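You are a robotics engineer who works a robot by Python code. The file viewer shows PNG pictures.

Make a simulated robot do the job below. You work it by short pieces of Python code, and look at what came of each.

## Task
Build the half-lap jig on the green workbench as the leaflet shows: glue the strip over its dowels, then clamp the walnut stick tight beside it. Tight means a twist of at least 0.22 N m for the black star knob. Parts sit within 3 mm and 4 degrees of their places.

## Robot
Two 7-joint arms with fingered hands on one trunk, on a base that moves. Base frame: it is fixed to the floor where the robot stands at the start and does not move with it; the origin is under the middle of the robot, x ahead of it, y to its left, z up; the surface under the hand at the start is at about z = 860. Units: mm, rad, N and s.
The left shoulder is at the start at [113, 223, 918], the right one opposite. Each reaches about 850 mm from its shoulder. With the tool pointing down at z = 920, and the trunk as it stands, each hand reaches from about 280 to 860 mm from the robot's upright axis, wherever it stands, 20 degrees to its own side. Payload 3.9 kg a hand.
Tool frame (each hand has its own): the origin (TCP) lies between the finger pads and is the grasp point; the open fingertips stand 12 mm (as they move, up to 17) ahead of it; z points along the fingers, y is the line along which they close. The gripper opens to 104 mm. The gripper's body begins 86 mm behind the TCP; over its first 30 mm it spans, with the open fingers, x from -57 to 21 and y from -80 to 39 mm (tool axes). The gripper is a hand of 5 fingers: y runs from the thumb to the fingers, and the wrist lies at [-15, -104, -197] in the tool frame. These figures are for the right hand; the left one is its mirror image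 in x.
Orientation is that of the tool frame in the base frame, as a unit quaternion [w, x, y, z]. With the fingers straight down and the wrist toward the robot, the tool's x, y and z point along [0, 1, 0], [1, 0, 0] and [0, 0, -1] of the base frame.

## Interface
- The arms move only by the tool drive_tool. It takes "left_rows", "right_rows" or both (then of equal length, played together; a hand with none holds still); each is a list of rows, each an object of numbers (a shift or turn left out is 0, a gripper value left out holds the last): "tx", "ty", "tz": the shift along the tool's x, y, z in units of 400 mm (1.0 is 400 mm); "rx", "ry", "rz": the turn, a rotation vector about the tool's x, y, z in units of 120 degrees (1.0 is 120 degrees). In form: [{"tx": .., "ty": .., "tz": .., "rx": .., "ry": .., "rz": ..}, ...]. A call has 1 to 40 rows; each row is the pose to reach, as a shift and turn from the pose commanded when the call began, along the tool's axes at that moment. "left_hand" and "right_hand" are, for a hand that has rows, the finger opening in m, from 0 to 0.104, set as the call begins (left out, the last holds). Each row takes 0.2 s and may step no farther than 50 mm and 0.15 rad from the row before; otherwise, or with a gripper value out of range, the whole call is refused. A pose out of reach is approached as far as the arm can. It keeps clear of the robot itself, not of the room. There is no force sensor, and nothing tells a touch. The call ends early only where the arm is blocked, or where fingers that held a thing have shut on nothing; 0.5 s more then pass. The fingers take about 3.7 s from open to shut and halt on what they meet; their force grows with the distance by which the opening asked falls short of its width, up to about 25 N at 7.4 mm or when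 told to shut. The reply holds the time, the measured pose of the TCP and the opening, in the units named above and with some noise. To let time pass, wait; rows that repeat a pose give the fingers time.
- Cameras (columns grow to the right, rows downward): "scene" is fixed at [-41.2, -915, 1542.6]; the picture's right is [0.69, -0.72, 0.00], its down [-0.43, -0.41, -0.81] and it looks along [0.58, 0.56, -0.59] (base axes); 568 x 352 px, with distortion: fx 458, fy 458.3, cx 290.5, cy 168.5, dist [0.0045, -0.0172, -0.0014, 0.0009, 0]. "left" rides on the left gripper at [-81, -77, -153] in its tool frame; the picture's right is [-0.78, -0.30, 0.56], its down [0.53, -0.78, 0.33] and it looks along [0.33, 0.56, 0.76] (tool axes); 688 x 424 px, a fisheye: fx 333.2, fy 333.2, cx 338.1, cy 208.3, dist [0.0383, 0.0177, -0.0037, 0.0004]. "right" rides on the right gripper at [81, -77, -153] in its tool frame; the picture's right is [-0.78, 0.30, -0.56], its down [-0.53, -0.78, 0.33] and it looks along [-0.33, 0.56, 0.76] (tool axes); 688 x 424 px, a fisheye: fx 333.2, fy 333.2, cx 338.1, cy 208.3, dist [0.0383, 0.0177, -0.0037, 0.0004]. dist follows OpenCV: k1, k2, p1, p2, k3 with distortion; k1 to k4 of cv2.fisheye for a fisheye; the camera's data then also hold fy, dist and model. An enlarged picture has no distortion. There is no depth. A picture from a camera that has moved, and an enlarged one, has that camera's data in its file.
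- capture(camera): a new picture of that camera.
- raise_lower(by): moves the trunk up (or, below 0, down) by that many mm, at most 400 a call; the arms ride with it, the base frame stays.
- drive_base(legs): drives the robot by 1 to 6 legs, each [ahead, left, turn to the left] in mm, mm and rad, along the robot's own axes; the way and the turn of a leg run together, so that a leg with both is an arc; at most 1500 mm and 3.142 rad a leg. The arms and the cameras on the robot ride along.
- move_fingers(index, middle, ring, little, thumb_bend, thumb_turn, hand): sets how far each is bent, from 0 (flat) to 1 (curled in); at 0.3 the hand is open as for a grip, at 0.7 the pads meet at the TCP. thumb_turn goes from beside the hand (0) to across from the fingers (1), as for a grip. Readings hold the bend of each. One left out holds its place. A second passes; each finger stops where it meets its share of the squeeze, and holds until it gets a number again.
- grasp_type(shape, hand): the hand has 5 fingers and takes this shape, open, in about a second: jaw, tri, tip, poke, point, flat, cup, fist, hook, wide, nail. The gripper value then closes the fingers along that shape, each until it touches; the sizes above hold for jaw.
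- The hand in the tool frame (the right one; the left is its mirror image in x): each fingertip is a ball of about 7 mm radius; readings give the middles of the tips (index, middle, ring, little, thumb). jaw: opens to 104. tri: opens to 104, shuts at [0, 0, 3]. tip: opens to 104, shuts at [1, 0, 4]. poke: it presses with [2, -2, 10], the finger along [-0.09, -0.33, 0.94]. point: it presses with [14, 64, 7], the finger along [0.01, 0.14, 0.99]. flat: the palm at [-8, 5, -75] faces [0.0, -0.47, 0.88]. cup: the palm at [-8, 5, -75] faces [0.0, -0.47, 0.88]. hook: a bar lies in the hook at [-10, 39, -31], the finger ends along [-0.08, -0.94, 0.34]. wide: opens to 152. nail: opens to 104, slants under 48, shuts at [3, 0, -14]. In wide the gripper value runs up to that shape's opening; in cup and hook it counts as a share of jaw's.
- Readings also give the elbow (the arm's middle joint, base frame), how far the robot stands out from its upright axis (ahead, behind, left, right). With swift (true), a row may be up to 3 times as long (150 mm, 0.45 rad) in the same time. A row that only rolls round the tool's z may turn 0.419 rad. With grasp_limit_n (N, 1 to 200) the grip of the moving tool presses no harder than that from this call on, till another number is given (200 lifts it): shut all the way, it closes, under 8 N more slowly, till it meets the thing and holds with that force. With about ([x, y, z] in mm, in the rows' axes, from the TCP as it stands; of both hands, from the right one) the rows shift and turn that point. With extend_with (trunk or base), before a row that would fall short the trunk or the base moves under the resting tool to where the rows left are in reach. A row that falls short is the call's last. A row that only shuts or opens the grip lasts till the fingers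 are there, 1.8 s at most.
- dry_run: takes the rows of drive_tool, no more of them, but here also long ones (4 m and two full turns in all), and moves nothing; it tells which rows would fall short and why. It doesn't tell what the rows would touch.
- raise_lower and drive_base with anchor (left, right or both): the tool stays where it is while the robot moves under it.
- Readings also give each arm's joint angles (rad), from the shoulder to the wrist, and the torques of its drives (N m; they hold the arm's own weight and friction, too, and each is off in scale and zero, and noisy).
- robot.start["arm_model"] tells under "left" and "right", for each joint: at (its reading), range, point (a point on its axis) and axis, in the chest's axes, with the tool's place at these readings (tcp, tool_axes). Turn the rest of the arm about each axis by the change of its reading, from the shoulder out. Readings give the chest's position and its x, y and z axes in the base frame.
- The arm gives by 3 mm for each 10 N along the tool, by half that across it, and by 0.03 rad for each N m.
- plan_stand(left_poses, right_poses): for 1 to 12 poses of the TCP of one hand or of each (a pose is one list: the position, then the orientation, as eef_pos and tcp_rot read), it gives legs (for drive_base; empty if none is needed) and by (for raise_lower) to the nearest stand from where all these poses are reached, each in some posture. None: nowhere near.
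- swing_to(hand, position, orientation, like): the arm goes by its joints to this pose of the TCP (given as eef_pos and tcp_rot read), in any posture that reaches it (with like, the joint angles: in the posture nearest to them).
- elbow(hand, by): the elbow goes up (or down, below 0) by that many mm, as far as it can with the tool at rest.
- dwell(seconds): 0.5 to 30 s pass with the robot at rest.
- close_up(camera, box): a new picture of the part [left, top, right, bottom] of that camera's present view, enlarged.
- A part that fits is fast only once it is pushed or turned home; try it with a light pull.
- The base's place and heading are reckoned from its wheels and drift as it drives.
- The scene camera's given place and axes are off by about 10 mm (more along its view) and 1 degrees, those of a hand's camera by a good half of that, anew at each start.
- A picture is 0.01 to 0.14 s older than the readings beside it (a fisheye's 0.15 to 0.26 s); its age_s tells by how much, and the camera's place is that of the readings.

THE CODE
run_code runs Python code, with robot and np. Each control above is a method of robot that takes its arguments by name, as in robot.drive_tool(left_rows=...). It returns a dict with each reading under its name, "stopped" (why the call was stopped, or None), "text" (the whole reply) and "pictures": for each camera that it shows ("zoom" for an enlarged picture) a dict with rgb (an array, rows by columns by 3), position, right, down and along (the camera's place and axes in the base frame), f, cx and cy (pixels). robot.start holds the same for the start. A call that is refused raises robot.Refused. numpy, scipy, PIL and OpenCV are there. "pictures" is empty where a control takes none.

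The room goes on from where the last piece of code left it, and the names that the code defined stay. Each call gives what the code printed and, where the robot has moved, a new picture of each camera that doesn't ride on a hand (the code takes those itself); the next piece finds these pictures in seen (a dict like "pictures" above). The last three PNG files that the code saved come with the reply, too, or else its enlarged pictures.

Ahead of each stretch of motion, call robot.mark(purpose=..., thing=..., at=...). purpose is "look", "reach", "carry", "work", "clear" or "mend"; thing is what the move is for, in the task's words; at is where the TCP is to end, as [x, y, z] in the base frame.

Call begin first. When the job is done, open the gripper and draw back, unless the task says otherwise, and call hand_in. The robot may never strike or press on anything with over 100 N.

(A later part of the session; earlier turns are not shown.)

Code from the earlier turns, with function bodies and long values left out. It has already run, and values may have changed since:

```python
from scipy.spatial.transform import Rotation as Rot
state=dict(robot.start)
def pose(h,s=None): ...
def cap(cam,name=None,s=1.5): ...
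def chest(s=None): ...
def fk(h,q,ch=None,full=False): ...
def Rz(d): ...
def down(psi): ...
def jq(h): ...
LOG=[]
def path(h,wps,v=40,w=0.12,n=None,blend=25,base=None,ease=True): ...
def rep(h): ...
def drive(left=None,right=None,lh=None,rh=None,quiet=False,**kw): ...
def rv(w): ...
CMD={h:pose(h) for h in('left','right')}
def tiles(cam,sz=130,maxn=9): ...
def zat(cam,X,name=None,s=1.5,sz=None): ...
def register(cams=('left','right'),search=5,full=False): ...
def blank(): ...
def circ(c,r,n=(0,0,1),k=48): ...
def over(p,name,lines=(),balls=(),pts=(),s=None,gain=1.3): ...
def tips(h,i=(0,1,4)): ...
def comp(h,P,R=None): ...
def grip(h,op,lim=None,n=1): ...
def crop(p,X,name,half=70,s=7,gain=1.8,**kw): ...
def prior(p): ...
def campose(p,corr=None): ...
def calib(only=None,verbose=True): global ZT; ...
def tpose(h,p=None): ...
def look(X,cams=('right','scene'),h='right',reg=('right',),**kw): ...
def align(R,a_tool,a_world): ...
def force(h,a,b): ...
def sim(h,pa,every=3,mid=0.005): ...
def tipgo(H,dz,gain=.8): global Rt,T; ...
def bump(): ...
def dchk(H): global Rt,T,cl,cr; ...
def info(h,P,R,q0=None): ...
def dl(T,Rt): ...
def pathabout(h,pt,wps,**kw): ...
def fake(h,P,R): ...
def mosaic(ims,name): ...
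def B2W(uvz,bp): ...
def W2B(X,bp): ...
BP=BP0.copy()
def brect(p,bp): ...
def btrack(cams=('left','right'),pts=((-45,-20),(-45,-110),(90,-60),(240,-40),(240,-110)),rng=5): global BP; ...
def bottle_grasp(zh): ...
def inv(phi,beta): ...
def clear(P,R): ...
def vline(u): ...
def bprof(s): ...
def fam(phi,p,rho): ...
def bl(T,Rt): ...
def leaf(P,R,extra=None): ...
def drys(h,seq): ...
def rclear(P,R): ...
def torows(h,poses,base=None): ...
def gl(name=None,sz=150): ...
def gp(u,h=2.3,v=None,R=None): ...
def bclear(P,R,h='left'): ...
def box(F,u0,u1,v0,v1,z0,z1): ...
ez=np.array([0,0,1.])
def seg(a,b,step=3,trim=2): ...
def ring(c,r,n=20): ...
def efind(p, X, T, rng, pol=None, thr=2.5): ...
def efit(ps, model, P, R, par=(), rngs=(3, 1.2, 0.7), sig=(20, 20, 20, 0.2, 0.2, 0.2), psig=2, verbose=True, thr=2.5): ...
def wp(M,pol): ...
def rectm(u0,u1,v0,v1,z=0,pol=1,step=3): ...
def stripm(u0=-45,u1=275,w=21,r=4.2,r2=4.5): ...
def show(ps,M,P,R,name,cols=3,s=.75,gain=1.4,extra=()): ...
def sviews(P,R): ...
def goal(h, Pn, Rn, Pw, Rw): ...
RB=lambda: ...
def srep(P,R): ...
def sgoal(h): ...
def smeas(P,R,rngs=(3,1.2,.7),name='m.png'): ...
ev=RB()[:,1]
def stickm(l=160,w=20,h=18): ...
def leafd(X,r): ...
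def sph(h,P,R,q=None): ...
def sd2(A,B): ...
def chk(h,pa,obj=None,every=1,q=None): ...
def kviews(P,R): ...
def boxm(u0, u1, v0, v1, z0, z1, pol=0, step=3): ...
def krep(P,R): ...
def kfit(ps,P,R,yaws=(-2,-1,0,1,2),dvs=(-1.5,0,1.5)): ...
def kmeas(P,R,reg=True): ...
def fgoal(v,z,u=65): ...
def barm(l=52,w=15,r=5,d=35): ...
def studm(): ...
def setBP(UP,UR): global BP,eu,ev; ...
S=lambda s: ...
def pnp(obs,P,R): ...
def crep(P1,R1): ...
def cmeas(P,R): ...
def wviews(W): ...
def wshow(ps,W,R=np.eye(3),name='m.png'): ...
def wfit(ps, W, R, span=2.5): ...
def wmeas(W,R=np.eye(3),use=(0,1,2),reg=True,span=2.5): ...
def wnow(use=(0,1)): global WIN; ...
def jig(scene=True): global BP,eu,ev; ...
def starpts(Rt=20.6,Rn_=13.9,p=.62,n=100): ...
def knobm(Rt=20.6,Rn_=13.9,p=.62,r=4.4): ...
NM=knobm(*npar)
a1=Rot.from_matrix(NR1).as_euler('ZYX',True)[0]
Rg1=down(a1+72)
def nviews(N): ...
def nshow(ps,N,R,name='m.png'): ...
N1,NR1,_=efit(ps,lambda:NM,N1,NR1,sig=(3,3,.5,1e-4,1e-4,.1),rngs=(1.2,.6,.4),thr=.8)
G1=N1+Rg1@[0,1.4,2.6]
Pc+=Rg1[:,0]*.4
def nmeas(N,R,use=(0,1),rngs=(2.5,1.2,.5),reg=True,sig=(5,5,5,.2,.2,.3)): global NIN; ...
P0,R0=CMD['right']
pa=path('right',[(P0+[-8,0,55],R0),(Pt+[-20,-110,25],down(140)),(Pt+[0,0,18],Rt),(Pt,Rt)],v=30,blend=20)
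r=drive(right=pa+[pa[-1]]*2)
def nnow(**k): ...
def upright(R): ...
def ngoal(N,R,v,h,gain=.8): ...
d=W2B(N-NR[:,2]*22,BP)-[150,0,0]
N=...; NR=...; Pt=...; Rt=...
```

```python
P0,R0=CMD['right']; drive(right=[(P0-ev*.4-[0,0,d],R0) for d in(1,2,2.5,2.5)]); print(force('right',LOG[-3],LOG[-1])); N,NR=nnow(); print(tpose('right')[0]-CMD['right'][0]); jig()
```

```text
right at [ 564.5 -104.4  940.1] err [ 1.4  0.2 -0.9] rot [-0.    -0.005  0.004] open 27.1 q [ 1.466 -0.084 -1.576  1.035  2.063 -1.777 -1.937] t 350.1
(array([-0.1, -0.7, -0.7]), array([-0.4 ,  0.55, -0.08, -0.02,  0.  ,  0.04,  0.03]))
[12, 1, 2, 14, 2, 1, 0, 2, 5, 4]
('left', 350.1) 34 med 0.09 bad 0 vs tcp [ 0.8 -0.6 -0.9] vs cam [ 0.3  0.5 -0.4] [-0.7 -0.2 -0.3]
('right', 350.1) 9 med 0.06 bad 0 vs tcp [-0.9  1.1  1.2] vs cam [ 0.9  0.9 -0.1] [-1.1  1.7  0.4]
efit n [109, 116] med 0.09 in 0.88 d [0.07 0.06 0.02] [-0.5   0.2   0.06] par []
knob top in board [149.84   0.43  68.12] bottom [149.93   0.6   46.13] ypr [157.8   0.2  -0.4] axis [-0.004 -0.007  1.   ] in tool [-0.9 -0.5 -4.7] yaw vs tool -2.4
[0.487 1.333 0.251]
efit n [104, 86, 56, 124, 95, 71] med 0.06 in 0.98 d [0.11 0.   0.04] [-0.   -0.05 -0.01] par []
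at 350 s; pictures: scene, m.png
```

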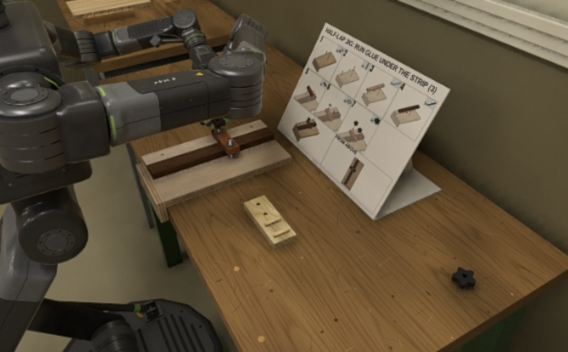

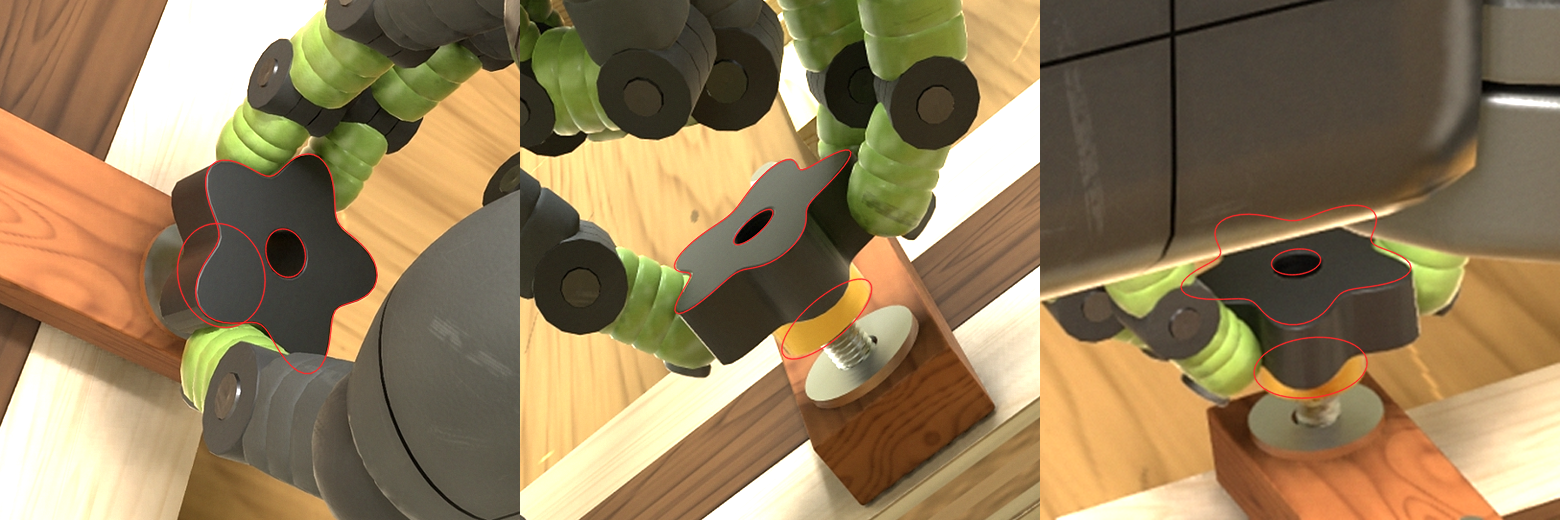

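```python
L0=LOG[-3]
for k in range(3):
    h0=W2B(N,BP)[2]; P0,R0=CMD['right']; drive(right=[(P0-ev*.15-[0,0,d],R0) for d in(1.2,2.4,3.2,3.2)]); print(force('right',L0,LOG[-1])); N,NR=nnow(); print(tpose('right')[0]-CMD['right'][0])
    if h0-W2B(N,BP)[2]<2.3: break
```

```text
right at [ 563.7 -104.8  938.4] err [ 0.6 -0.   0.6] rot [ 0.    -0.002  0.001] open 27.2 q [ 1.459 -0.084 -1.578  1.03   2.058 -1.773 -1.943] t 351.2
(array([-0.9,  1.1, -0.8]), array([-0.61, -0.72, -0.07,  0.37, -0.04, -0.01, -0.02]))
[13, 1, 2, 14, 2, 1, 1, 2, 5, 4]
('left', 351.2) 36 med 0.09 bad 0 vs tcp [ 0.8 -0.6 -0.9] vs cam [ 0.2  0.5 -0.5] [-0.4  0.  -0.2]
('right', 351.2) 9 med 0.05 bad 0 vs tcp [-0.3  1.  -1. ] vs cam [0.8 1.  1. ] [-0.6  0.3  0.7]
efit n [112, 116] med 0.06 in 0.90 d [-0.05 -0.15 -0.1 ] [-0.07 -0.04  0.26] par []
knob top in board [149.77   0.03  64.15] bottom [149.84   0.23  42.15] ypr [158.    0.1  -0.5] axis [-0.003 -0.009  1.   ] in tool [-1.  -0.5 -4.6] yaw vs tool -2.1
[ 0.338  0.942 -0.421]
right at [ 563.  -104.9  937.3] err [-0.   0.   2.7] rot [-0.    -0.005  0.004] open 27.8 q [ 1.457 -0.086 -1.578  1.03   2.056 -1.772 -1.944] t 352.1
(array([-1. , -0.7, -3.5]), array([-1.8 ,  0.42, -0.65, -0.27, -0.2 , -0.23, -0.03]))
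[12, 1, 2, 14, 2, 1, 0, 2, 5, 4]
('left', 352.1) 34 med 0.09 bad 0 vs tcp [ 0.8 -0.7 -0.8] vs cam [ 0.3  0.4 -0.3] [-0.8 -0.2 -0.3]
('right', 352.1) 9 med 0.05 bad 0 vs tcp [ 0.6  1.6 -0.7] vs cam [-1.   0.9  0.1] [ 0.1 -0.2 -0.2]
efit n [113, 116] med 0.06 in 0.87 d [-0.03  0.24  0.06] [ 0.46 -0.05 -1.35] par []
knob top in board [149.82   0.37  63.45] bottom [149.9    0.43  41.45] ypr [156.7   0.2  -0.2] axis [-0.003 -0.002  1.   ] in tool [-0.8 -0.5 -4.6] yaw vs tool -3.4
[0.613 1.635 2.02 ]
at 352 s; pictures: scene, m.png
```

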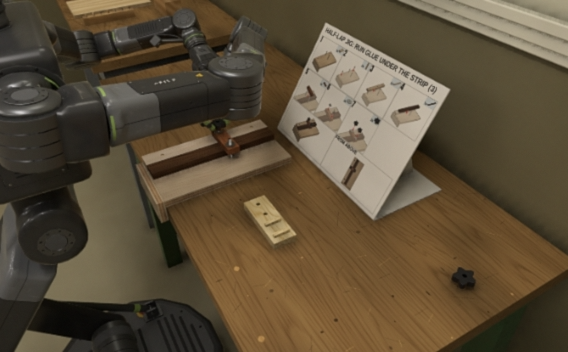

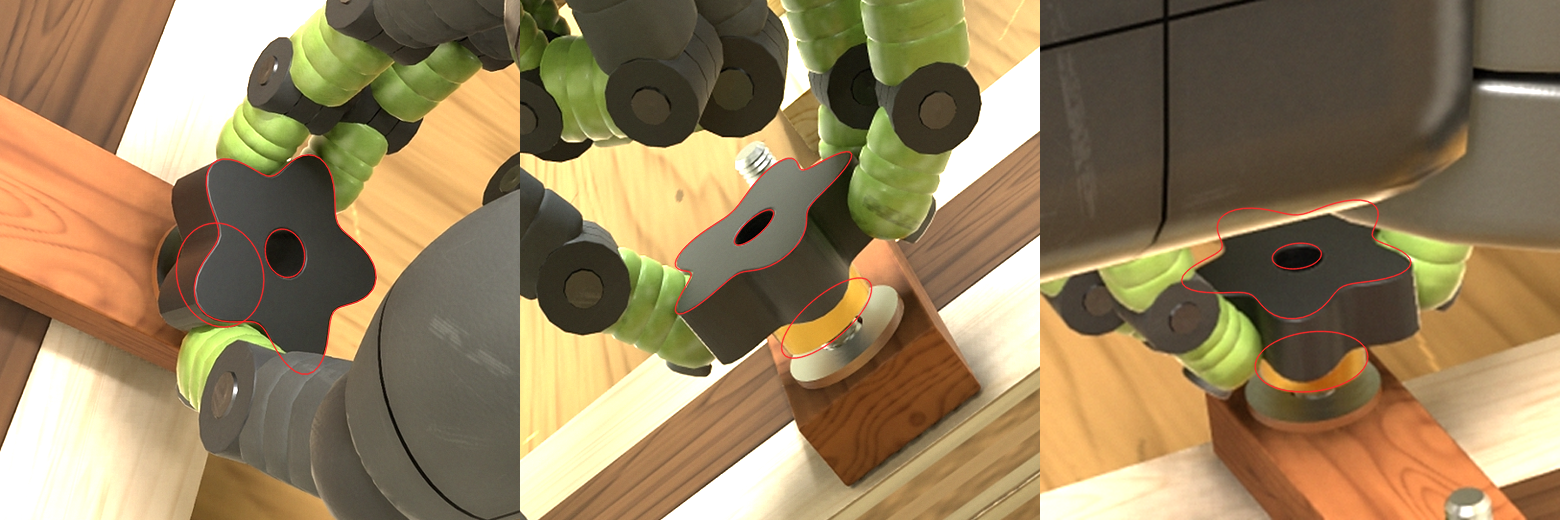

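```python
def twist(deg,dz=0,step=8.2,pt=None,ease=True):
    P0,R0=CMD['right']; pt=np.r_[NIN[0][:2],0] if pt is None else pt; A=P0+R0@pt; n=int(np.ceil(abs(deg)/step))+(2 if ease else 0)
    w=np.ones(n)
    if ease and n>4: w[[0,-1]]=.35; w[[1,-2]]=.7
    s=np.cumsum(w)/w.sum(); return [(A-Rz(deg*k)@R0@pt+[0,0,dz*k],Rz(deg*k)@R0) for k in s]
robot.mark(purpose='work',thing='black star knob',at=[float(v) for v in CMD['right'][0]])
pa=twist(-216,-.6); print(drys('right',pa)); r=drive(right=pa+[pa[-1]])
if r['stopped']: CMD['right']=pose('right')
N,NR=nnow(); print(tpose('right')[0]-CMD['right'][0],state['right_fingertips']); jig()
```

```text
every row is in reach
right at [ 564.  -104.7  935.5] err [-0.7 -0.3  1.5] rot [ 0.003 -0.002 -0.005] open 27.8 q [ 1.45  -0.099 -1.663  1.689  0.974 -2.009  2.388] t 358.5
[18, 2, 2, 20, 2, 1, 2, 2, 7, 5, 0, 1, 0]
('left', 358.5) 49 med 0.09 bad 0 vs tcp [ 0.8 -0.4 -0.9] vs cam [ 0.4  0.6 -0.5] [-0.3  0.2 -0.1]
('right', 358.5) 13 med 0.05 bad 0 vs tcp [ 0.8  1.4 -0.5] vs cam [-1.   0.6 -0.9] [-0.5 -0.1  2.1]
efit n [109, 86] med 0.09 in 0.91 d [0.02 0.53 0.95] [-0.1   0.65  1.06] par []
knob top in board [149.74   0.09  62.72] bottom [149.59   0.23  40.72] ypr [-58.5   0.5   0. ] axis [ 0.007 -0.007  1.   ] in tool [-0.2 -0.5 -5.6] yaw vs tool -2.4
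[0.14  1.129 0.937] [[9.3, 18.3, 4.0], [-9.1, 21.5, 2.5], [-24.7, -4.5, -66.3], [-37.0, -6.3, -70.2], [1.1, -21.0, 1.9]]
efit n [104, 86, 59, 126, 45, 94] med 0.05 in 0.99 d [-0.14 -0.15  0.01] [-0.   -0.01 -0.05] par []
at 359 s; pictures: scene, m.png
```

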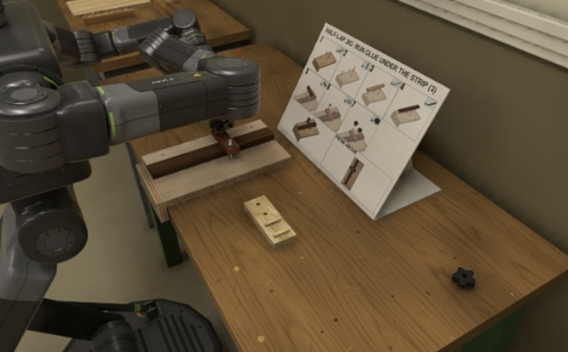

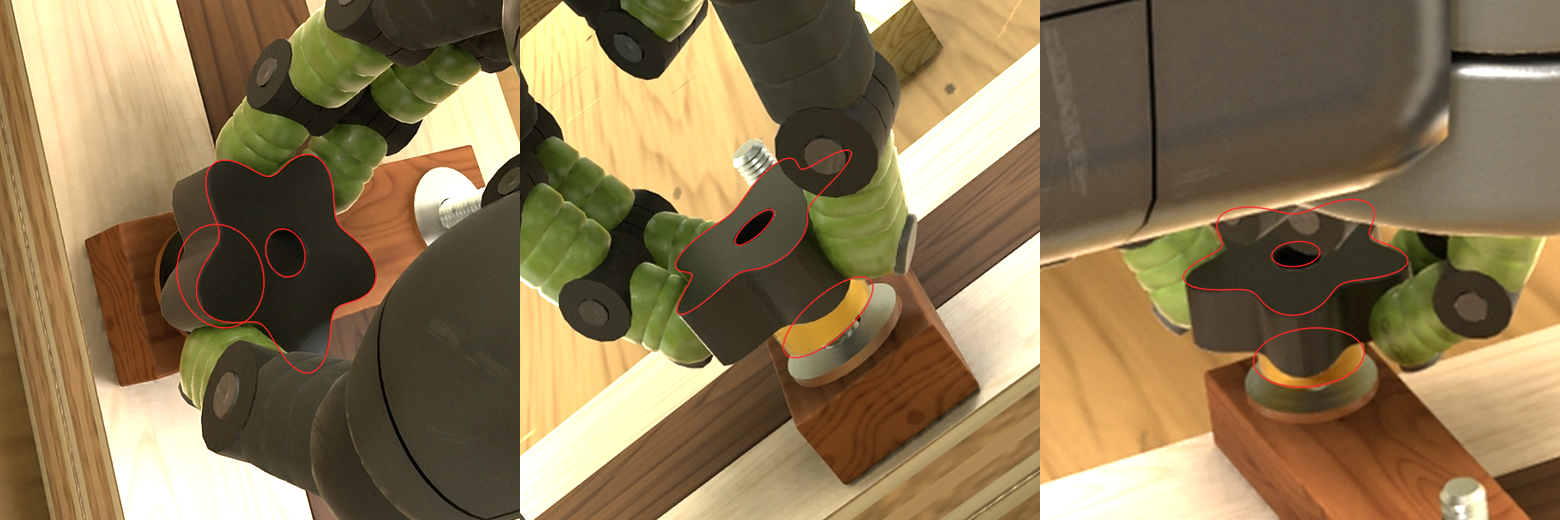

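```python
ERR=np.array([.4,1.2,0.])
def axisP(v,htop): return B2W([150,v,htop-3.0],BP)-ERR
def roll(deg,step):
    P0,R0=CMD['right']; n=int(np.ceil(abs(deg)/step))+2; w=np.ones(n)
    if n>4: w[[0,-1]]=.35; w[[1,-2]]=.7
    return [(P0,R0@Rz(-deg*k)) for k in np.cumsum(w)/w.sum()]
def psi(): R=CMD['right'][1]; return (np.degrees(np.arctan2(R[1,1],R[0,1]))+100)%360-100
def go(pa,**k):
    r=drive(right=pa,**k)
    if r['stopped']: CMD['right']=pose('right'); raise RuntimeError('stopped')
grip('right',54)
Pa=axisP(0,W2B(N,BP)[2]); P0,R0=CMD['right']
pa=[(Pa,down(-56+4))]+[(Pa,down(a)) for a in list(np.linspace(-43,147,16))+[156,160,160]]
try: go(pa)
except robot.Refused as e: print('refused',e)
N,NR=nmeas(N,NR@Rz(216)); print(tpose('right')[0]-CMD['right'][0])
```

```text
right at [ 564.9 -105.9  934.6] err [ 0.2 -1.5  0.6] rot [ 0.001 -0.001 -0.001] open 53.8 q [ 1.45  -0.099 -1.667  1.689  0.972 -2.007  2.384] t 360.2
[[8.8, 33.9, 4.5], [-9.4, 33.9, 3.6], [-25.3, -5.8, -55.2], [-36.6, -7.9, -61.4], [0.2, -35.2, 3.4]]
right at [ 562.2 -103.6  938.6] err [-1.7  0.9  1.1] rot [0.004 0.001 0.004] open 53.8 q [ 1.499 -0.075 -1.639  1.052  2.117 -1.724 -1.96 ] t 364.4
[9, 2, 2, 11, 2, 1, 2, 2, 0, 0]
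('left', 364.4) 31 med 0.09 bad 0 vs tcp [ 0.9 -0.5 -1. ] vs cam [ 0.4  0.7 -0.5] [-0.1  0.1 -0.2]
efit n [117, 100] med 0.07 in 0.88 d [ 0.79 -0.8   0.33] [0.04 0.65 1.3 ] par []
knob top in board [149.16   1.23  63.06] bottom [149.26   1.34  41.06] ypr [158.8   0.2  -0.3] axis [-0.004 -0.005  1.   ] in tool [-2.  -0.2 -2.9] yaw vs tool -1.4
[-0.871  0.865  0.479]
at 364 s; pictures: scene, m.png
```

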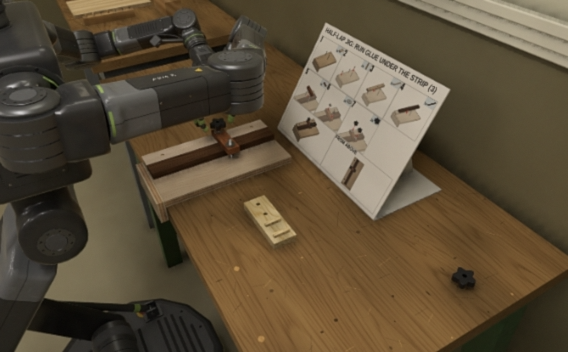

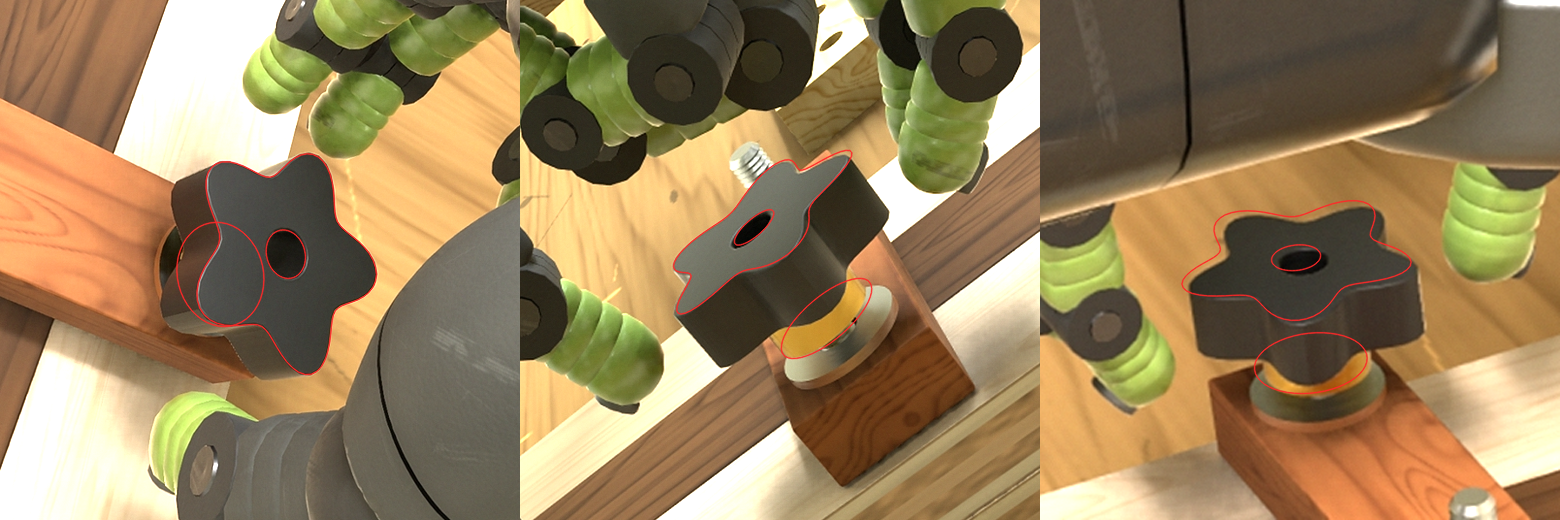

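```python
def stroke(v,a1,lim=12,step=8.2):
    global N,NR
    r=drive(right=[CMD['right']],rh=0,grasp_limit_n=lim,quiet=True); d=a1-psi()
    pa=twist(d,d/360*1.25,step=step,pt=np.zeros(3)); go(pa+[pa[-1]],quiet=True)
    N,NR=nmeas(B2W([150,v,W2B(N,BP)[2]+d/360*1.25],BP),Rz(a1-1.5)); print('tcp err',(tpose('right')[0]-CMD['right'][0]).round(1),'tq',state['right_joint torques'][4:],'t',state['time_s'])
def windback(v,op=54,lift=0):
    a0=psi(); yaw=Rot.from_matrix(NR).as_euler('ZYX',True)[0]; a1=yaw+216+.5
    drive(right=[CMD['right']],rh=op,quiet=True); Pa=axisP(v,W2B(N,BP)[2])
    A=[a0+4]+list(np.linspace(a0+13,a1-13,16))+[a1-4,a1]; go([(Pa,down(a)) for a in A],quiet=True); return a1
stroke(0,-46)
for k in range(2):
    a=windback(0); stroke(0,-46)
jig()
```

```text
[18, 1, 2, 19, 2, 1, 2, 2, 2, 0, 1]
('left', 373.1) 47 med 0.10 bad 0 vs tcp [ 0.6 -0.5 -0.9] vs cam [ 0.1  0.6 -0.5] [-1.5  0.3 -0.4]
('right', 373.1) 3 med 0.03 bad 0 vs tcp [0.7 1.2 0.5] vs cam [-1.3  0.  -0.4] [ 1.2 -0.1 -2.1]
efit n [103, 104] med 0.09 in 0.89 d [ 2.2  -1.7  -0.74] [0.18 0.2  3.84] par []
knob top in board [151.06  -2.57  61.6 ] bottom [151.02  -2.47  39.6 ] ypr [-43.7   0.2   0.2] axis [ 0.002 -0.004  1.   ] in tool [-1.2  0.3 -3.1] yaw vs tool 2.6
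tcp err [ 1.3 -0.5 -0.5] tq [0.09, 0.0, -0.1] t 373.1
[17, 0, 2, 19, 2, 1, 1, 2, 0, 0, 1]
('left', 387.1) 44 med 0.08 bad 0 vs tcp [ 0.7 -0.4 -0.8] vs cam [ 0.2  0.7 -0.3] [-1.5  0.3 -0.3]
('right', 387.1) 1 med 3.47 bad 1 vs tcp [ 0.7  0.9 -0.8] vs cam [-1.7 -0.3  0.6] [0.  0.4 0.9]
efit n [104, 111] med 0.08 in 0.90 d [-1.13 -0.78  0.18] [0.15 0.15 6.56] par []
knob top in board [148.63  -0.12  61.03] bottom [148.6   -0.04  39.03] ypr [-40.9   0.1   0.2] axis [ 0.001 -0.004  1.   ] in tool [ 0.5 -1.5 -4.6] yaw vs tool 5.0
tcp err [-0.3  0.1 -1.5] tq [-0.65, 0.16, 0.19] t 387.1
[18, 1, 2, 19, 2, 1, 2, 2, 0, 0, 1]
('left', 401.7) 47 med 0.09 bad 0 vs tcp [ 1.  -1.  -0.9] vs cam [ 0.6  0.1 -0.5] [ 0.   0.5 -0.3]
('right', 401.7) 1 med 3.47 bad 1 vs tcp [-0.   0.3 -0.6] vs cam [-0.9  0.3  0.4] [0.1 0.3 0.9]
efit n [98, 99] med 0.10 in 0.87 d [ 3.35 -1.06 -0.45] [0.29 0.15 0.1 ] par []
knob top in board [152.38  -2.58  59.81] bottom [152.38  -2.46  37.81] ypr [-47.4   0.2   0.3] axis [-0.    -0.006  1.   ] in tool [-1.   2.3 -3. ] yaw vs tool -1.2
tcp err [ 1.   0.4 -0.4] tq [-0.16, -1.23, -0.03] t 401.7
efit n [103, 89, 57, 126, 33, 19] med 0.02 in 0.94 d [2.2  0.57 0.03] [-0.   -0.01 -0.74] par []
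at 402 s; pictures: scene, m.png
```

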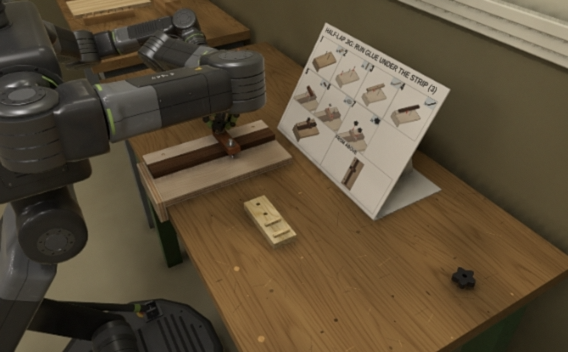

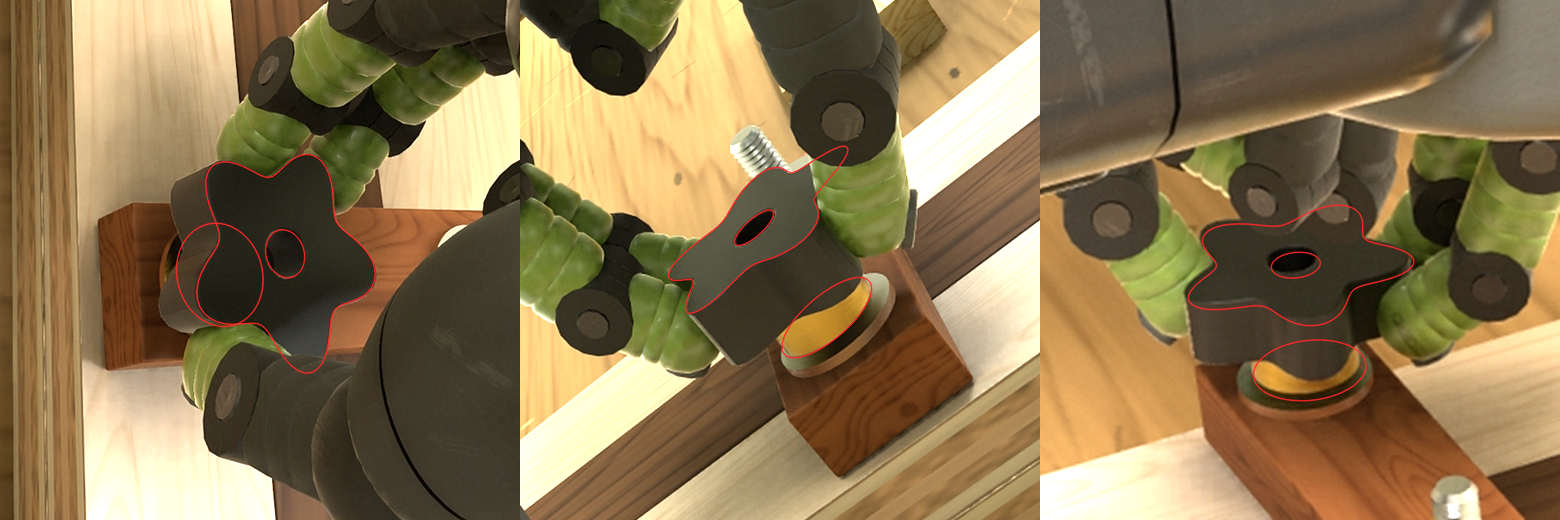

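```python
def intool(yaw=0):
    # knob in the tool frame from the hand's own camera
    T,Rr=tpose('right'); p=zat('right',T,sz=190); Nn=np.r_[T[:2],T[2]+3.3]
    a,b,_=efit([p],lambda:NM,Nn,Rz(psi()+yaw),sig=(5,5,.6,.003,.003,.3),rngs=(3.5,1.5,.6),thr=.8); x=Rr.T@(a-T); print('in tool',x.round(1),'yaw %.1f'%((Rot.from_matrix(b).as_euler('ZYX',True)[0]-psi()+180)%360-180)); return x
HK=38.45
def stroke(v,a1,lim=12,step=8.2,shut=True):
    global N,NR,HK
    if shut: drive(right=[CMD['right']],rh=0,grasp_limit_n=lim,quiet=True)
    d=a1-psi(); x=np.clip(intool(),-2.5,2.5)
    pa=twist(d,d/360*1.25,step=step,pt=np.r_[x[:2],0]); go(pa+[pa[-1]],quiet=True); HK+=d/360*1.25
    register(); jig(); N,NR=nmeas(B2W([150,v,HK+22],BP),Rz(a1),use=(0,1,2),reg=False); print('HK %.2f'%HK,'tcp err',(tpose('right')[0]-CMD['right'][0]).round(1),'tq',state['right_joint torques'][4:],'t',state['time_s'])
def windback(v,op=54,deg=216):
    a0=psi(); yaw=Rot.from_matrix(NR).as_euler('ZYX',True)[0]; yaw=a0+(yaw-a0+36)%72-36; a1=yaw+deg+.5
    drive(right=[CMD['right']],rh=op,quiet=True); Pa=axisP(v,HK+22)
    A=[a0+4]+list(np.linspace(a0+13,a1-13,int(np.ceil((a1-a0-26)/12.8))+1))+[a1-4,a1]; go([(Pa,down(a)) for a in A],quiet=True); return a1
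for k in range(2):
    a=windback(0); stroke(0,-46)
```

```text
efit n [112] med 0.05 in 0.84 d [-0.03 -1.8  -0.13] [ 0.08  0.03 -1.37] par []
in tool [-1.8 -0.  -3.2] yaw -1.4
[17, 1, 2, 19, 2, 1, 1, 2, 0, 0, 1]
('left', 416.6) 45 med 0.09 bad 0 vs tcp [ 0.8 -0.5 -1.4] vs cam [ 0.3  0.5 -0.9] [-0.2  0.2 -0.2]
('right', 416.6) 1 med 0.06 bad 0 vs tcp [-1.3  1.5 -0.9] vs cam [-1.5  1.5  0.8] [0.9 0.8 2.9]
efit n [104, 87, 56, 124, 5, 63] med 0.04 in 0.95 d [0.08 0.17 0.03] [-0.01  0.04 -0.11] par []
efit n [55, 101, 90] med 0.11 in 0.85 d [-0.27  0.02 -0.19] [0.23 0.32 0.18] par []
knob top in board [149.77   0.14  59.51] bottom [149.7    0.27  37.51] ypr [-45.8   0.3   0.2] axis [ 0.003 -0.006  1.   ] in tool [-1.4  0.7 -3.6] yaw vs tool 0.1
HK 37.70 tcp err [-0.8 -0.3 -0.8] tq [-0.59, -0.45, -0.01] t 416.6
efit n [108] med 0.04 in 0.91 d [ 2.   -0.89  0.36] [ 0.14  0.09 -2.22] par []
in tool [-0.9  2.  -3.7] yaw -2.2
[18, 1, 2, 19, 2, 1, 2, 2, 0, 0, 0]
('left', 431.0) 47 med 0.09 bad 0 vs tcp [ 0.8 -0.7 -0.7] vs cam [ 0.3  0.3 -0.3] [-0.1  0.2 -0.3]
efit n [103, 87, 54, 124, 9, 22] med 0.05 in 0.95 d [-0.19 -0.17  0.05] [-0.01  0.02  0.13] par []
efit n [98, 94, 97] med 0.12 in 0.82 d [ 0.08 -0.31 -0.19] [-0.1   0.23 -3.51] par []
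knob top in board [149.92  -0.31  58.76] bottom [149.83  -0.3   36.76] ypr [-49.5   0.2  -0.1] axis [ 0.004 -0.     1.   ] in tool [-0.9  3.1 -3. ] yaw vs tool -3.2
HK 36.95 tcp err [ 1.2  0.7 -0.1] tq [0.35, -0.53, -0.05] t 431.0
at 431 s; pictures: scene, m.png
```

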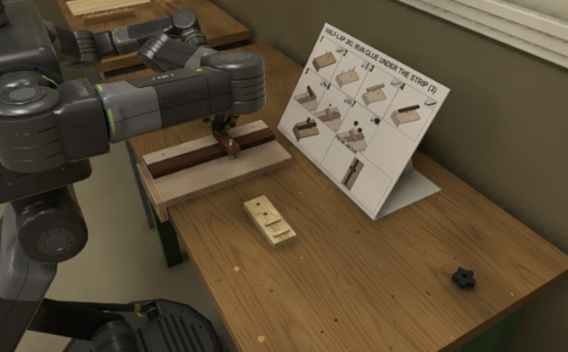

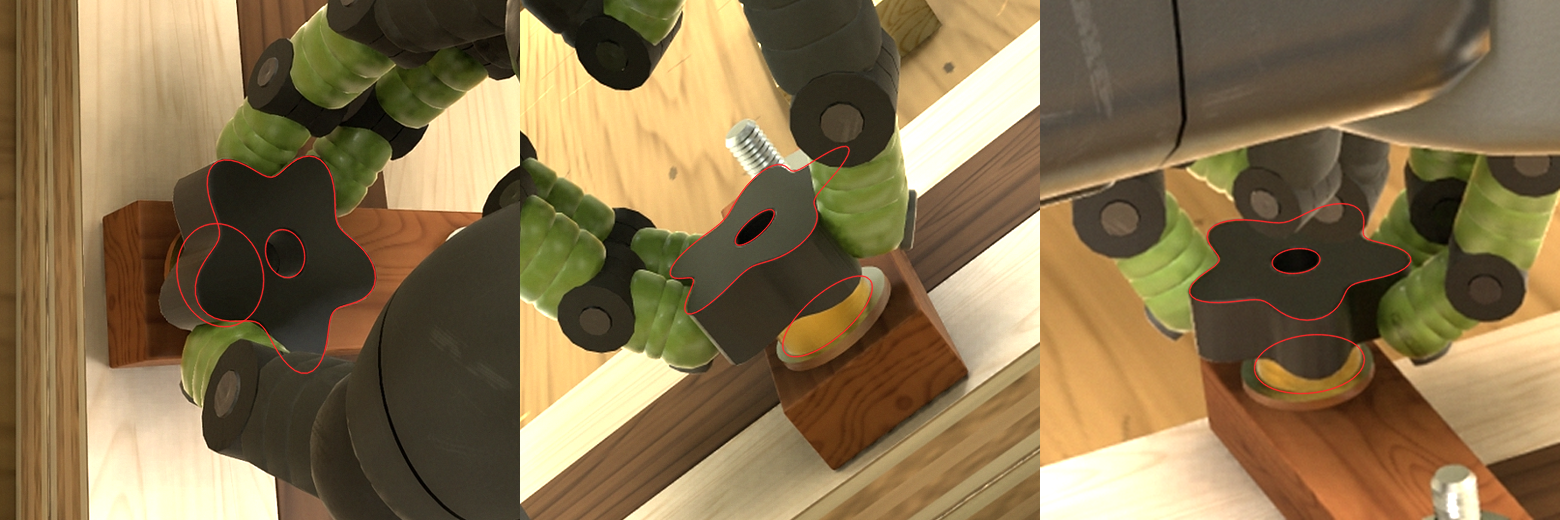

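```python
rr=[robot.capture(camera='scene') for i in range(12)]; print([k for k in rr[0]])
if 'right_joint torques' in rr[0]: print(np.array([r['right_joint torques'] for r in rr]),[r['time_s'] for r in rr])
for l in LOG[-32:]: print(l['time_s'],round((np.degrees(np.arctan2(l['cmd']['right'][1][1,1],l['cmd']['right'][1][0,1]))+100)%360-100),l['right_opening'],l['right_joint torques'])
p,r,pts,axs=fk('right',jq('right'),None,True); print(axs[6],np.cross(axs[6],p-pts[6]))
z=zat('left',B2W([150,0,38],BP),sz=110); crop(z,B2W([150,0,38],BP),'m.png',half=130,s=4,gain=1.6);
```

```text
['stopped', 'text', 'taken', 'pictures']
335.4 79 96.4 [15.41, 1.39, 7.53, 0.81, 0.88, 0.0, 0.01]
337.7 79 58.3 [16.02, 2.08, 7.38, 0.25, 0.9, -0.02, -0.06]
339.0 79 58.3 [16.18, 2.49, 6.96, 1.42, 0.91, 0.11, -0.06]
339.7 79 52.9 [15.79, 2.43, 6.91, 1.47, 0.85, 0.12, 0.0]
341.4 79 27.4 [16.17, 2.31, 7.18, 1.32, 0.95, -0.04, -0.04]
346.5 160 25.8 [17.24, 0.09, 6.23, 1.19, 0.88, -0.25, 0.05]
347.7 160 25.9 [17.98, -0.68, 6.2, 0.81, 0.89, -0.36, -0.02]
349.2 160 27.1 [18.1, -0.16, 6.44, 0.8, 0.82, -0.26, 0.0]
350.1 160 27.1 [17.58, -0.13, 6.12, 0.79, 0.89, -0.32, 0.01]
351.2 160 27.2 [17.37, -1.4, 6.13, 1.18, 0.85, -0.37, -0.04]
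352.1 160 27.8 [16.18, -0.26, 5.55, 0.54, 0.69, -0.59, -0.05]
358.5 -56 27.8 [14.58, -0.05, 5.15, 0.5, -0.08, -0.87, -0.11]
360.2 -56 53.8 [15.21, -0.64, 6.84, 0.94, -0.41, -0.61, -0.02]
364.4 160 53.8 [17.35, -0.59, 5.96, 0.05, 0.78, -0.41, -0.06]
366.9 160 23.8 [17.87, -0.48, 6.33, -0.12, 0.64, -0.03, -0.19]
373.1 -46 22.4 [14.22, -1.36, 6.07, 0.81, 0.09, 0.0, -0.1]
374.8 -46 54.6 [15.25, 0.23, 7.0, 0.72, -0.46, -0.54, -0.08]
379.0 173 54.6 [17.37, -1.16, 5.74, -0.07, 0.69, -0.51, -0.1]
380.9 173 27.8 [18.26, -0.15, 6.08, -0.24, 0.53, -0.4, -0.01]
387.1 -46 24.9 [14.65, -2.18, 7.43, 0.65, -0.65, 0.16, 0.19]
388.8 -46 53.7 [15.13, -0.22, 7.07, 0.77, -0.4, -0.62, -0.01]
393.0 176 53.7 [17.85, -1.09, 5.61, 0.05, 0.66, -0.48, 0.06]
395.3 176 28.7 [17.71, -1.23, 6.21, 0.23, 0.86, -0.43, 0.0]
401.7 -46 28.2 [14.77, 0.23, 6.28, 0.23, -0.16, -1.23, -0.03]
403.4 -46 53.7 [15.0, -1.0, 6.48, 0.95, -0.49, -0.55, -0.03]
407.6 169 53.7 [17.61, -1.27, 6.0, -0.03, 0.74, -0.58, 0.0]
410.3 169 24.2 [18.87, -0.28, 6.34, -0.08, 0.43, 0.02, -0.07]
416.6 -46 24.4 [14.89, -1.5, 6.59, 0.24, -0.59, -0.45, -0.01]
418.3 -46 54.7 [15.12, -0.51, 6.65, 0.77, -0.42, -0.51, -0.01]
422.5 171 54.7 [17.62, -0.78, 5.92, -0.15, 0.67, -0.51, -0.02]
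424.8 171 29.2 [17.61, -0.46, 6.06, 1.37, 1.09, -0.61, 0.03]
431.0 -46 27.9 [13.88, -1.45, 6.98, 1.5, 0.35, -0.53, -0.05]
[ 0.418 -0.437 -0.797] [33.776 15.682  9.14 ]
at 431 s; pictures: m.png
```

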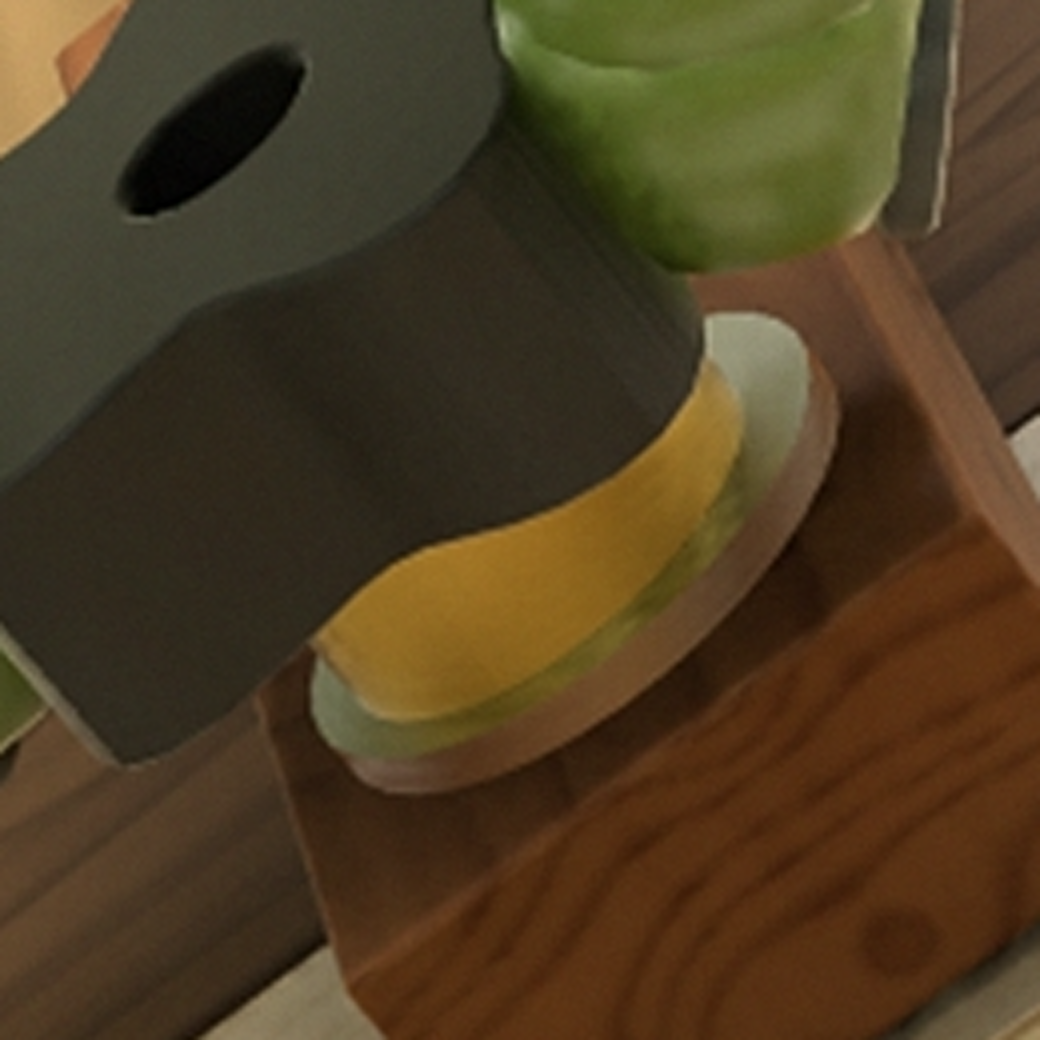

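```python
def gfeat(l):
    p,R,pts,ax=fk('right',np.array(l['right_joint angles']),chest(l),True); V=[[ax[k+1],np.cross(ax[k],ax[k+1])] for k in range(6)]+[list(R.T)]
    return [np.array([1]+[ax[j]@np.cross(v,ez) for k in range(j,7) for v in V[k]]) for j in range(7)],np.r_[np.cross(ax,p-pts).T/1000,ax.T]
LL=[l for l in LOG if 'right_joint torques' in l]; FF=[gfeat(l)[0] for l in LL]; TT=np.array([l['right_joint torques'] for l in LL]); GC=[];GS=[]
for j in range(7):
    A=np.array([f[j] for f in FF]); w=np.ones(len(A))
    for it in range(15):
        c=np.linalg.solve((A.T*w)@A+np.eye(A.shape[1])*2e-3,(A.T*w)@TT[:,j]); e=TT[:,j]-A@c; s=1.48*np.median(abs(e)); w=1/(1+(e/2/s)**2)
    GC.append(c); GS.append(s)
GS=np.array(GS); print(len(LL),GS.round(3))
def wrench(l):
    f,J=gfeat(l); d=np.array(l['right_joint torques'])-[f[j]@GC[j] for j in range(7)]; A=J.T/GS[:,None]; H=A.T@A+np.diag(1/np.array([8,8,8,.06,.06,2])**2)
    return np.linalg.solve(H,A.T@(d/GS)),np.sqrt(np.linalg.inv(H)[5,5])
for l in LOG[-24:]: w,s=wrench(l); print(l['time_s'],l['right_opening'],w.round(2),round(s,3))
```

```text
178 [0.371 0.368 0.304 0.291 0.066 0.067 0.044]
350.1 27.1 [-0.38 -0.05 -0.19  0.03  0.   -0.08] 0.057
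351.2 27.2 [-0.76  0.51 -0.68 -0.03 -0.01  0.05] 0.057
352.1 27.8 [-1.42 -0.94 -2.47  0.03  0.02  0.04] 0.057
358.5 27.8 [-0.57 -1.93 -2.16 -0.01  0.01  0.02] 0.064
360.2 53.8 [-0.06  0.18  0.92  0.01  0.01 -0.01] 0.064
364.4 53.8 [-0.29 -0.16 -0.86  0.01  0.01  0.03] 0.056
366.9 23.8 [ 1.73  0.66 -0.66  0.02  0.01  0.09] 0.056
373.1 22.4 [-1.14  1.76 -2.53  0.01  0.03  0.03] 0.062
374.8 54.6 [ 0.02 -0.23  0.64  0.03  0.02  0.07] 0.061
379.0 54.6 [-0.1   0.18 -0.5  -0.01  0.01  0.08] 0.056
380.9 27.8 [ 1.38 -0.31  0.71  0.01  0.   -0.04] 0.056
387.1 24.9 [ 1.12  3.64 -0.08 -0.01 -0.   -0.16] 0.061
388.8 53.7 [-0.49 -0.04  1.13  0.02  0.01 -0.04] 0.061
393.0 53.7 [ 0.05  0.11  0.06 -0.03 -0.01 -0.08] 0.056
395.3 28.7 [-0.15  0.85  0.69 -0.01 -0.   -0.05] 0.056
401.7 28.2 [-1.54 -2.37  0.8  -0.01  0.01 -0.13] 0.062
403.4 53.7 [-0.28  0.31  0.57 -0.01 -0.03  0.02] 0.062
407.6 53.7 [-0.39 -0.06  0.07 -0.03  0.    0.01] 0.056
410.3 24.2 [ 3.01  0.61  0.55 -0.01 -0.01 -0.03] 0.056
416.6 24.4 [ 0.72  0.59 -0.11 -0.03 -0.   -0.01] 0.062
418.3 54.7 [-0.09  0.14  0.17  0.01  0.01 -0.02] 0.062
422.5 54.7 [ 0.08 -0.13 -0.11 -0.01  0.01 -0.  ] 0.056
424.8 29.2 [-1.88  0.47  0.56  0.01 -0.02 -0.05] 0.056
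431.0 27.9 [-3.97  1.1   0.8   0.01  0.02 -0.13] 0.062
at 431 s; pictures: none, as the robot has not moved
```

```python
def kyaw():
    T,Rr=tpose('right'); p=zat('right',T,sz=190); Nn=np.r_[T[:2]+Rr[:2,:2]@PIV[:2],T[2]+3.3]; best=None
    for y in np.arange(-8,25,4):
        X=Nn+NM[:,:3]@Rz(psi()+y).T; n=efind(p,X,NM[:,3:6]@Rz(psi()+y).T,1.5,NM[:,6],1)[2].sum()
        if best is None or n>best[0]: best=(n,y)
    a,b,_=efit([p],lambda:NM,Nn,Rz(psi()+best[1]),sig=(5,5,.6,.003,.003,.3),rngs=(3,1.5,.6),thr=.8,verbose=False); y=(Rot.from_matrix(b).as_euler('ZYX',True)[0]-psi()+180)%360-180
    return Rr.T@(a-T),y
TL=[]
def turn(d,step=8.2):
    pa=twist(d,d/360*1.25,step=step,pt=PIV,ease=abs(d)>30); go(pa+[pa[-1]],quiet=True); w,s=wrench(LOG[-1]); x,y=kyaw(); TL.append((state['time_s'],psi(),y,w))
    print('psi %.0f knob %.1f lag %.1f'%(psi(),psi()+y,y),'in tool',x.round(1),'F',w[:3].round(1),'Mz %.2f'%w[5],'t7',state['right_joint torques'][6]); return w[5]
a=windback(0); drive(right=[CMD['right']],rh=0,grasp_limit_n=25,quiet=True); PIV=np.r_[np.clip(intool(),-2.5,2.5)[:2],0]; print(a,wrench(LOG[-1])[0].round(2))
m=turn(-100)
while m>-.2 and psi()>-25: m=turn(-24)
register(); jig(); N,NR=nmeas(B2W([150,0,58.3],BP),Rz(psi()+TL[-1][2]),use=(0,1),reg=False)
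```

```text
efit n [106] med 0.04 in 0.86 d [ 0.56 -1.57  0.11] [ 0.1   0.06 -2.12] par []
in tool [-1.6  0.6 -3.4] yaw -2.1
166.99132742721207 [-0.83  0.48  0.18 -0.02  0.01  0.05]
psi 67 knob 65.2 lag -1.8 in tool [-2.1  0.5 -3. ] F [-0.3  1.1 -0.1] Mz -0.09 t7 0.08
psi 43 knob 42.5 lag -0.5 in tool [-2.3  0.8 -2.8] F [ 0.5 -1.1  1.2] Mz 0.01 t7 -0.07
psi 19 knob 16.9 lag -2.1 in tool [-2.   0.9 -2.3] F [ 0.5 -0.3  0.1] Mz 0.03 t7 -0.06
psi -5 knob -7.0 lag -1.9 in tool [-1.7  0.7 -3. ] F [-1.   2.1  0.1] Mz -0.17 t7 0.15
psi -29 knob -29.1 lag -0.1 in tool [-2.  1. -3.] F [-2.   2.3 -0.2] Mz -0.14 t7 0.09
[18, 1, 2, 19, 2, 1, 2, 2, 0, 0, 0, 0, 0, 0]
('left', 446.7) 47 med 0.08 bad 0 vs tcp [ 0.7 -0.4 -0.9] vs cam [ 0.1  0.6 -0.4] [-0.5  0.4 -0.3]
efit n [102, 88, 57, 124, 0, 18] med 0.05 in 0.97 d [-0.04  0.02  0.02] [-0.01  0.02 -0.01] par []
efit n [99, 89] med 0.11 in 0.75 d [-0.49  0.41  0.01] [ 0.2   0.89 -0.23] par []
knob top in board [149.6    0.49  58.31] bottom [149.28   0.63  36.32] ypr [-29.3   0.9   0.2] axis [ 0.015 -0.006  1.   ] in tool [-1.1  0.  -4.7] yaw vs tool -0.4
at 447 s; pictures: scene, m.png
```

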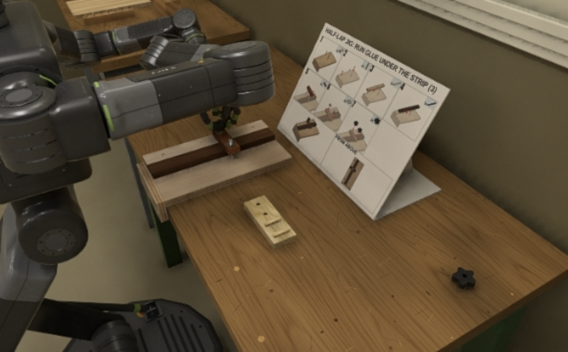

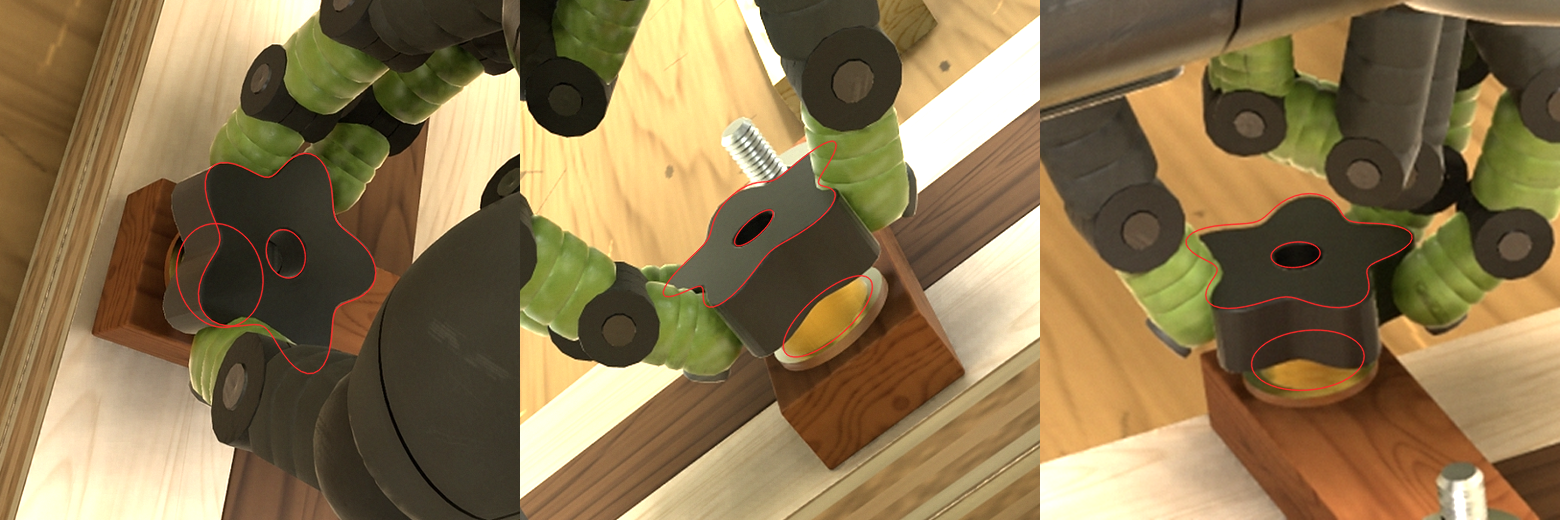

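```python
m=turn(-18,step=6.5); z=zat('left',B2W([150,0,38],BP),sz=110); crop(z,B2W([150,0,38],BP),'m.png',half=130,s=4,gain=1.6);
```

```text
psi -47 knob -43.0 lag 4.0 in tool [-2.5  2.2 -2.8] F [-0.2  0.4  4. ] Mz -0.12 t7 0.12
at 448 s; pictures: scene, m.png
```

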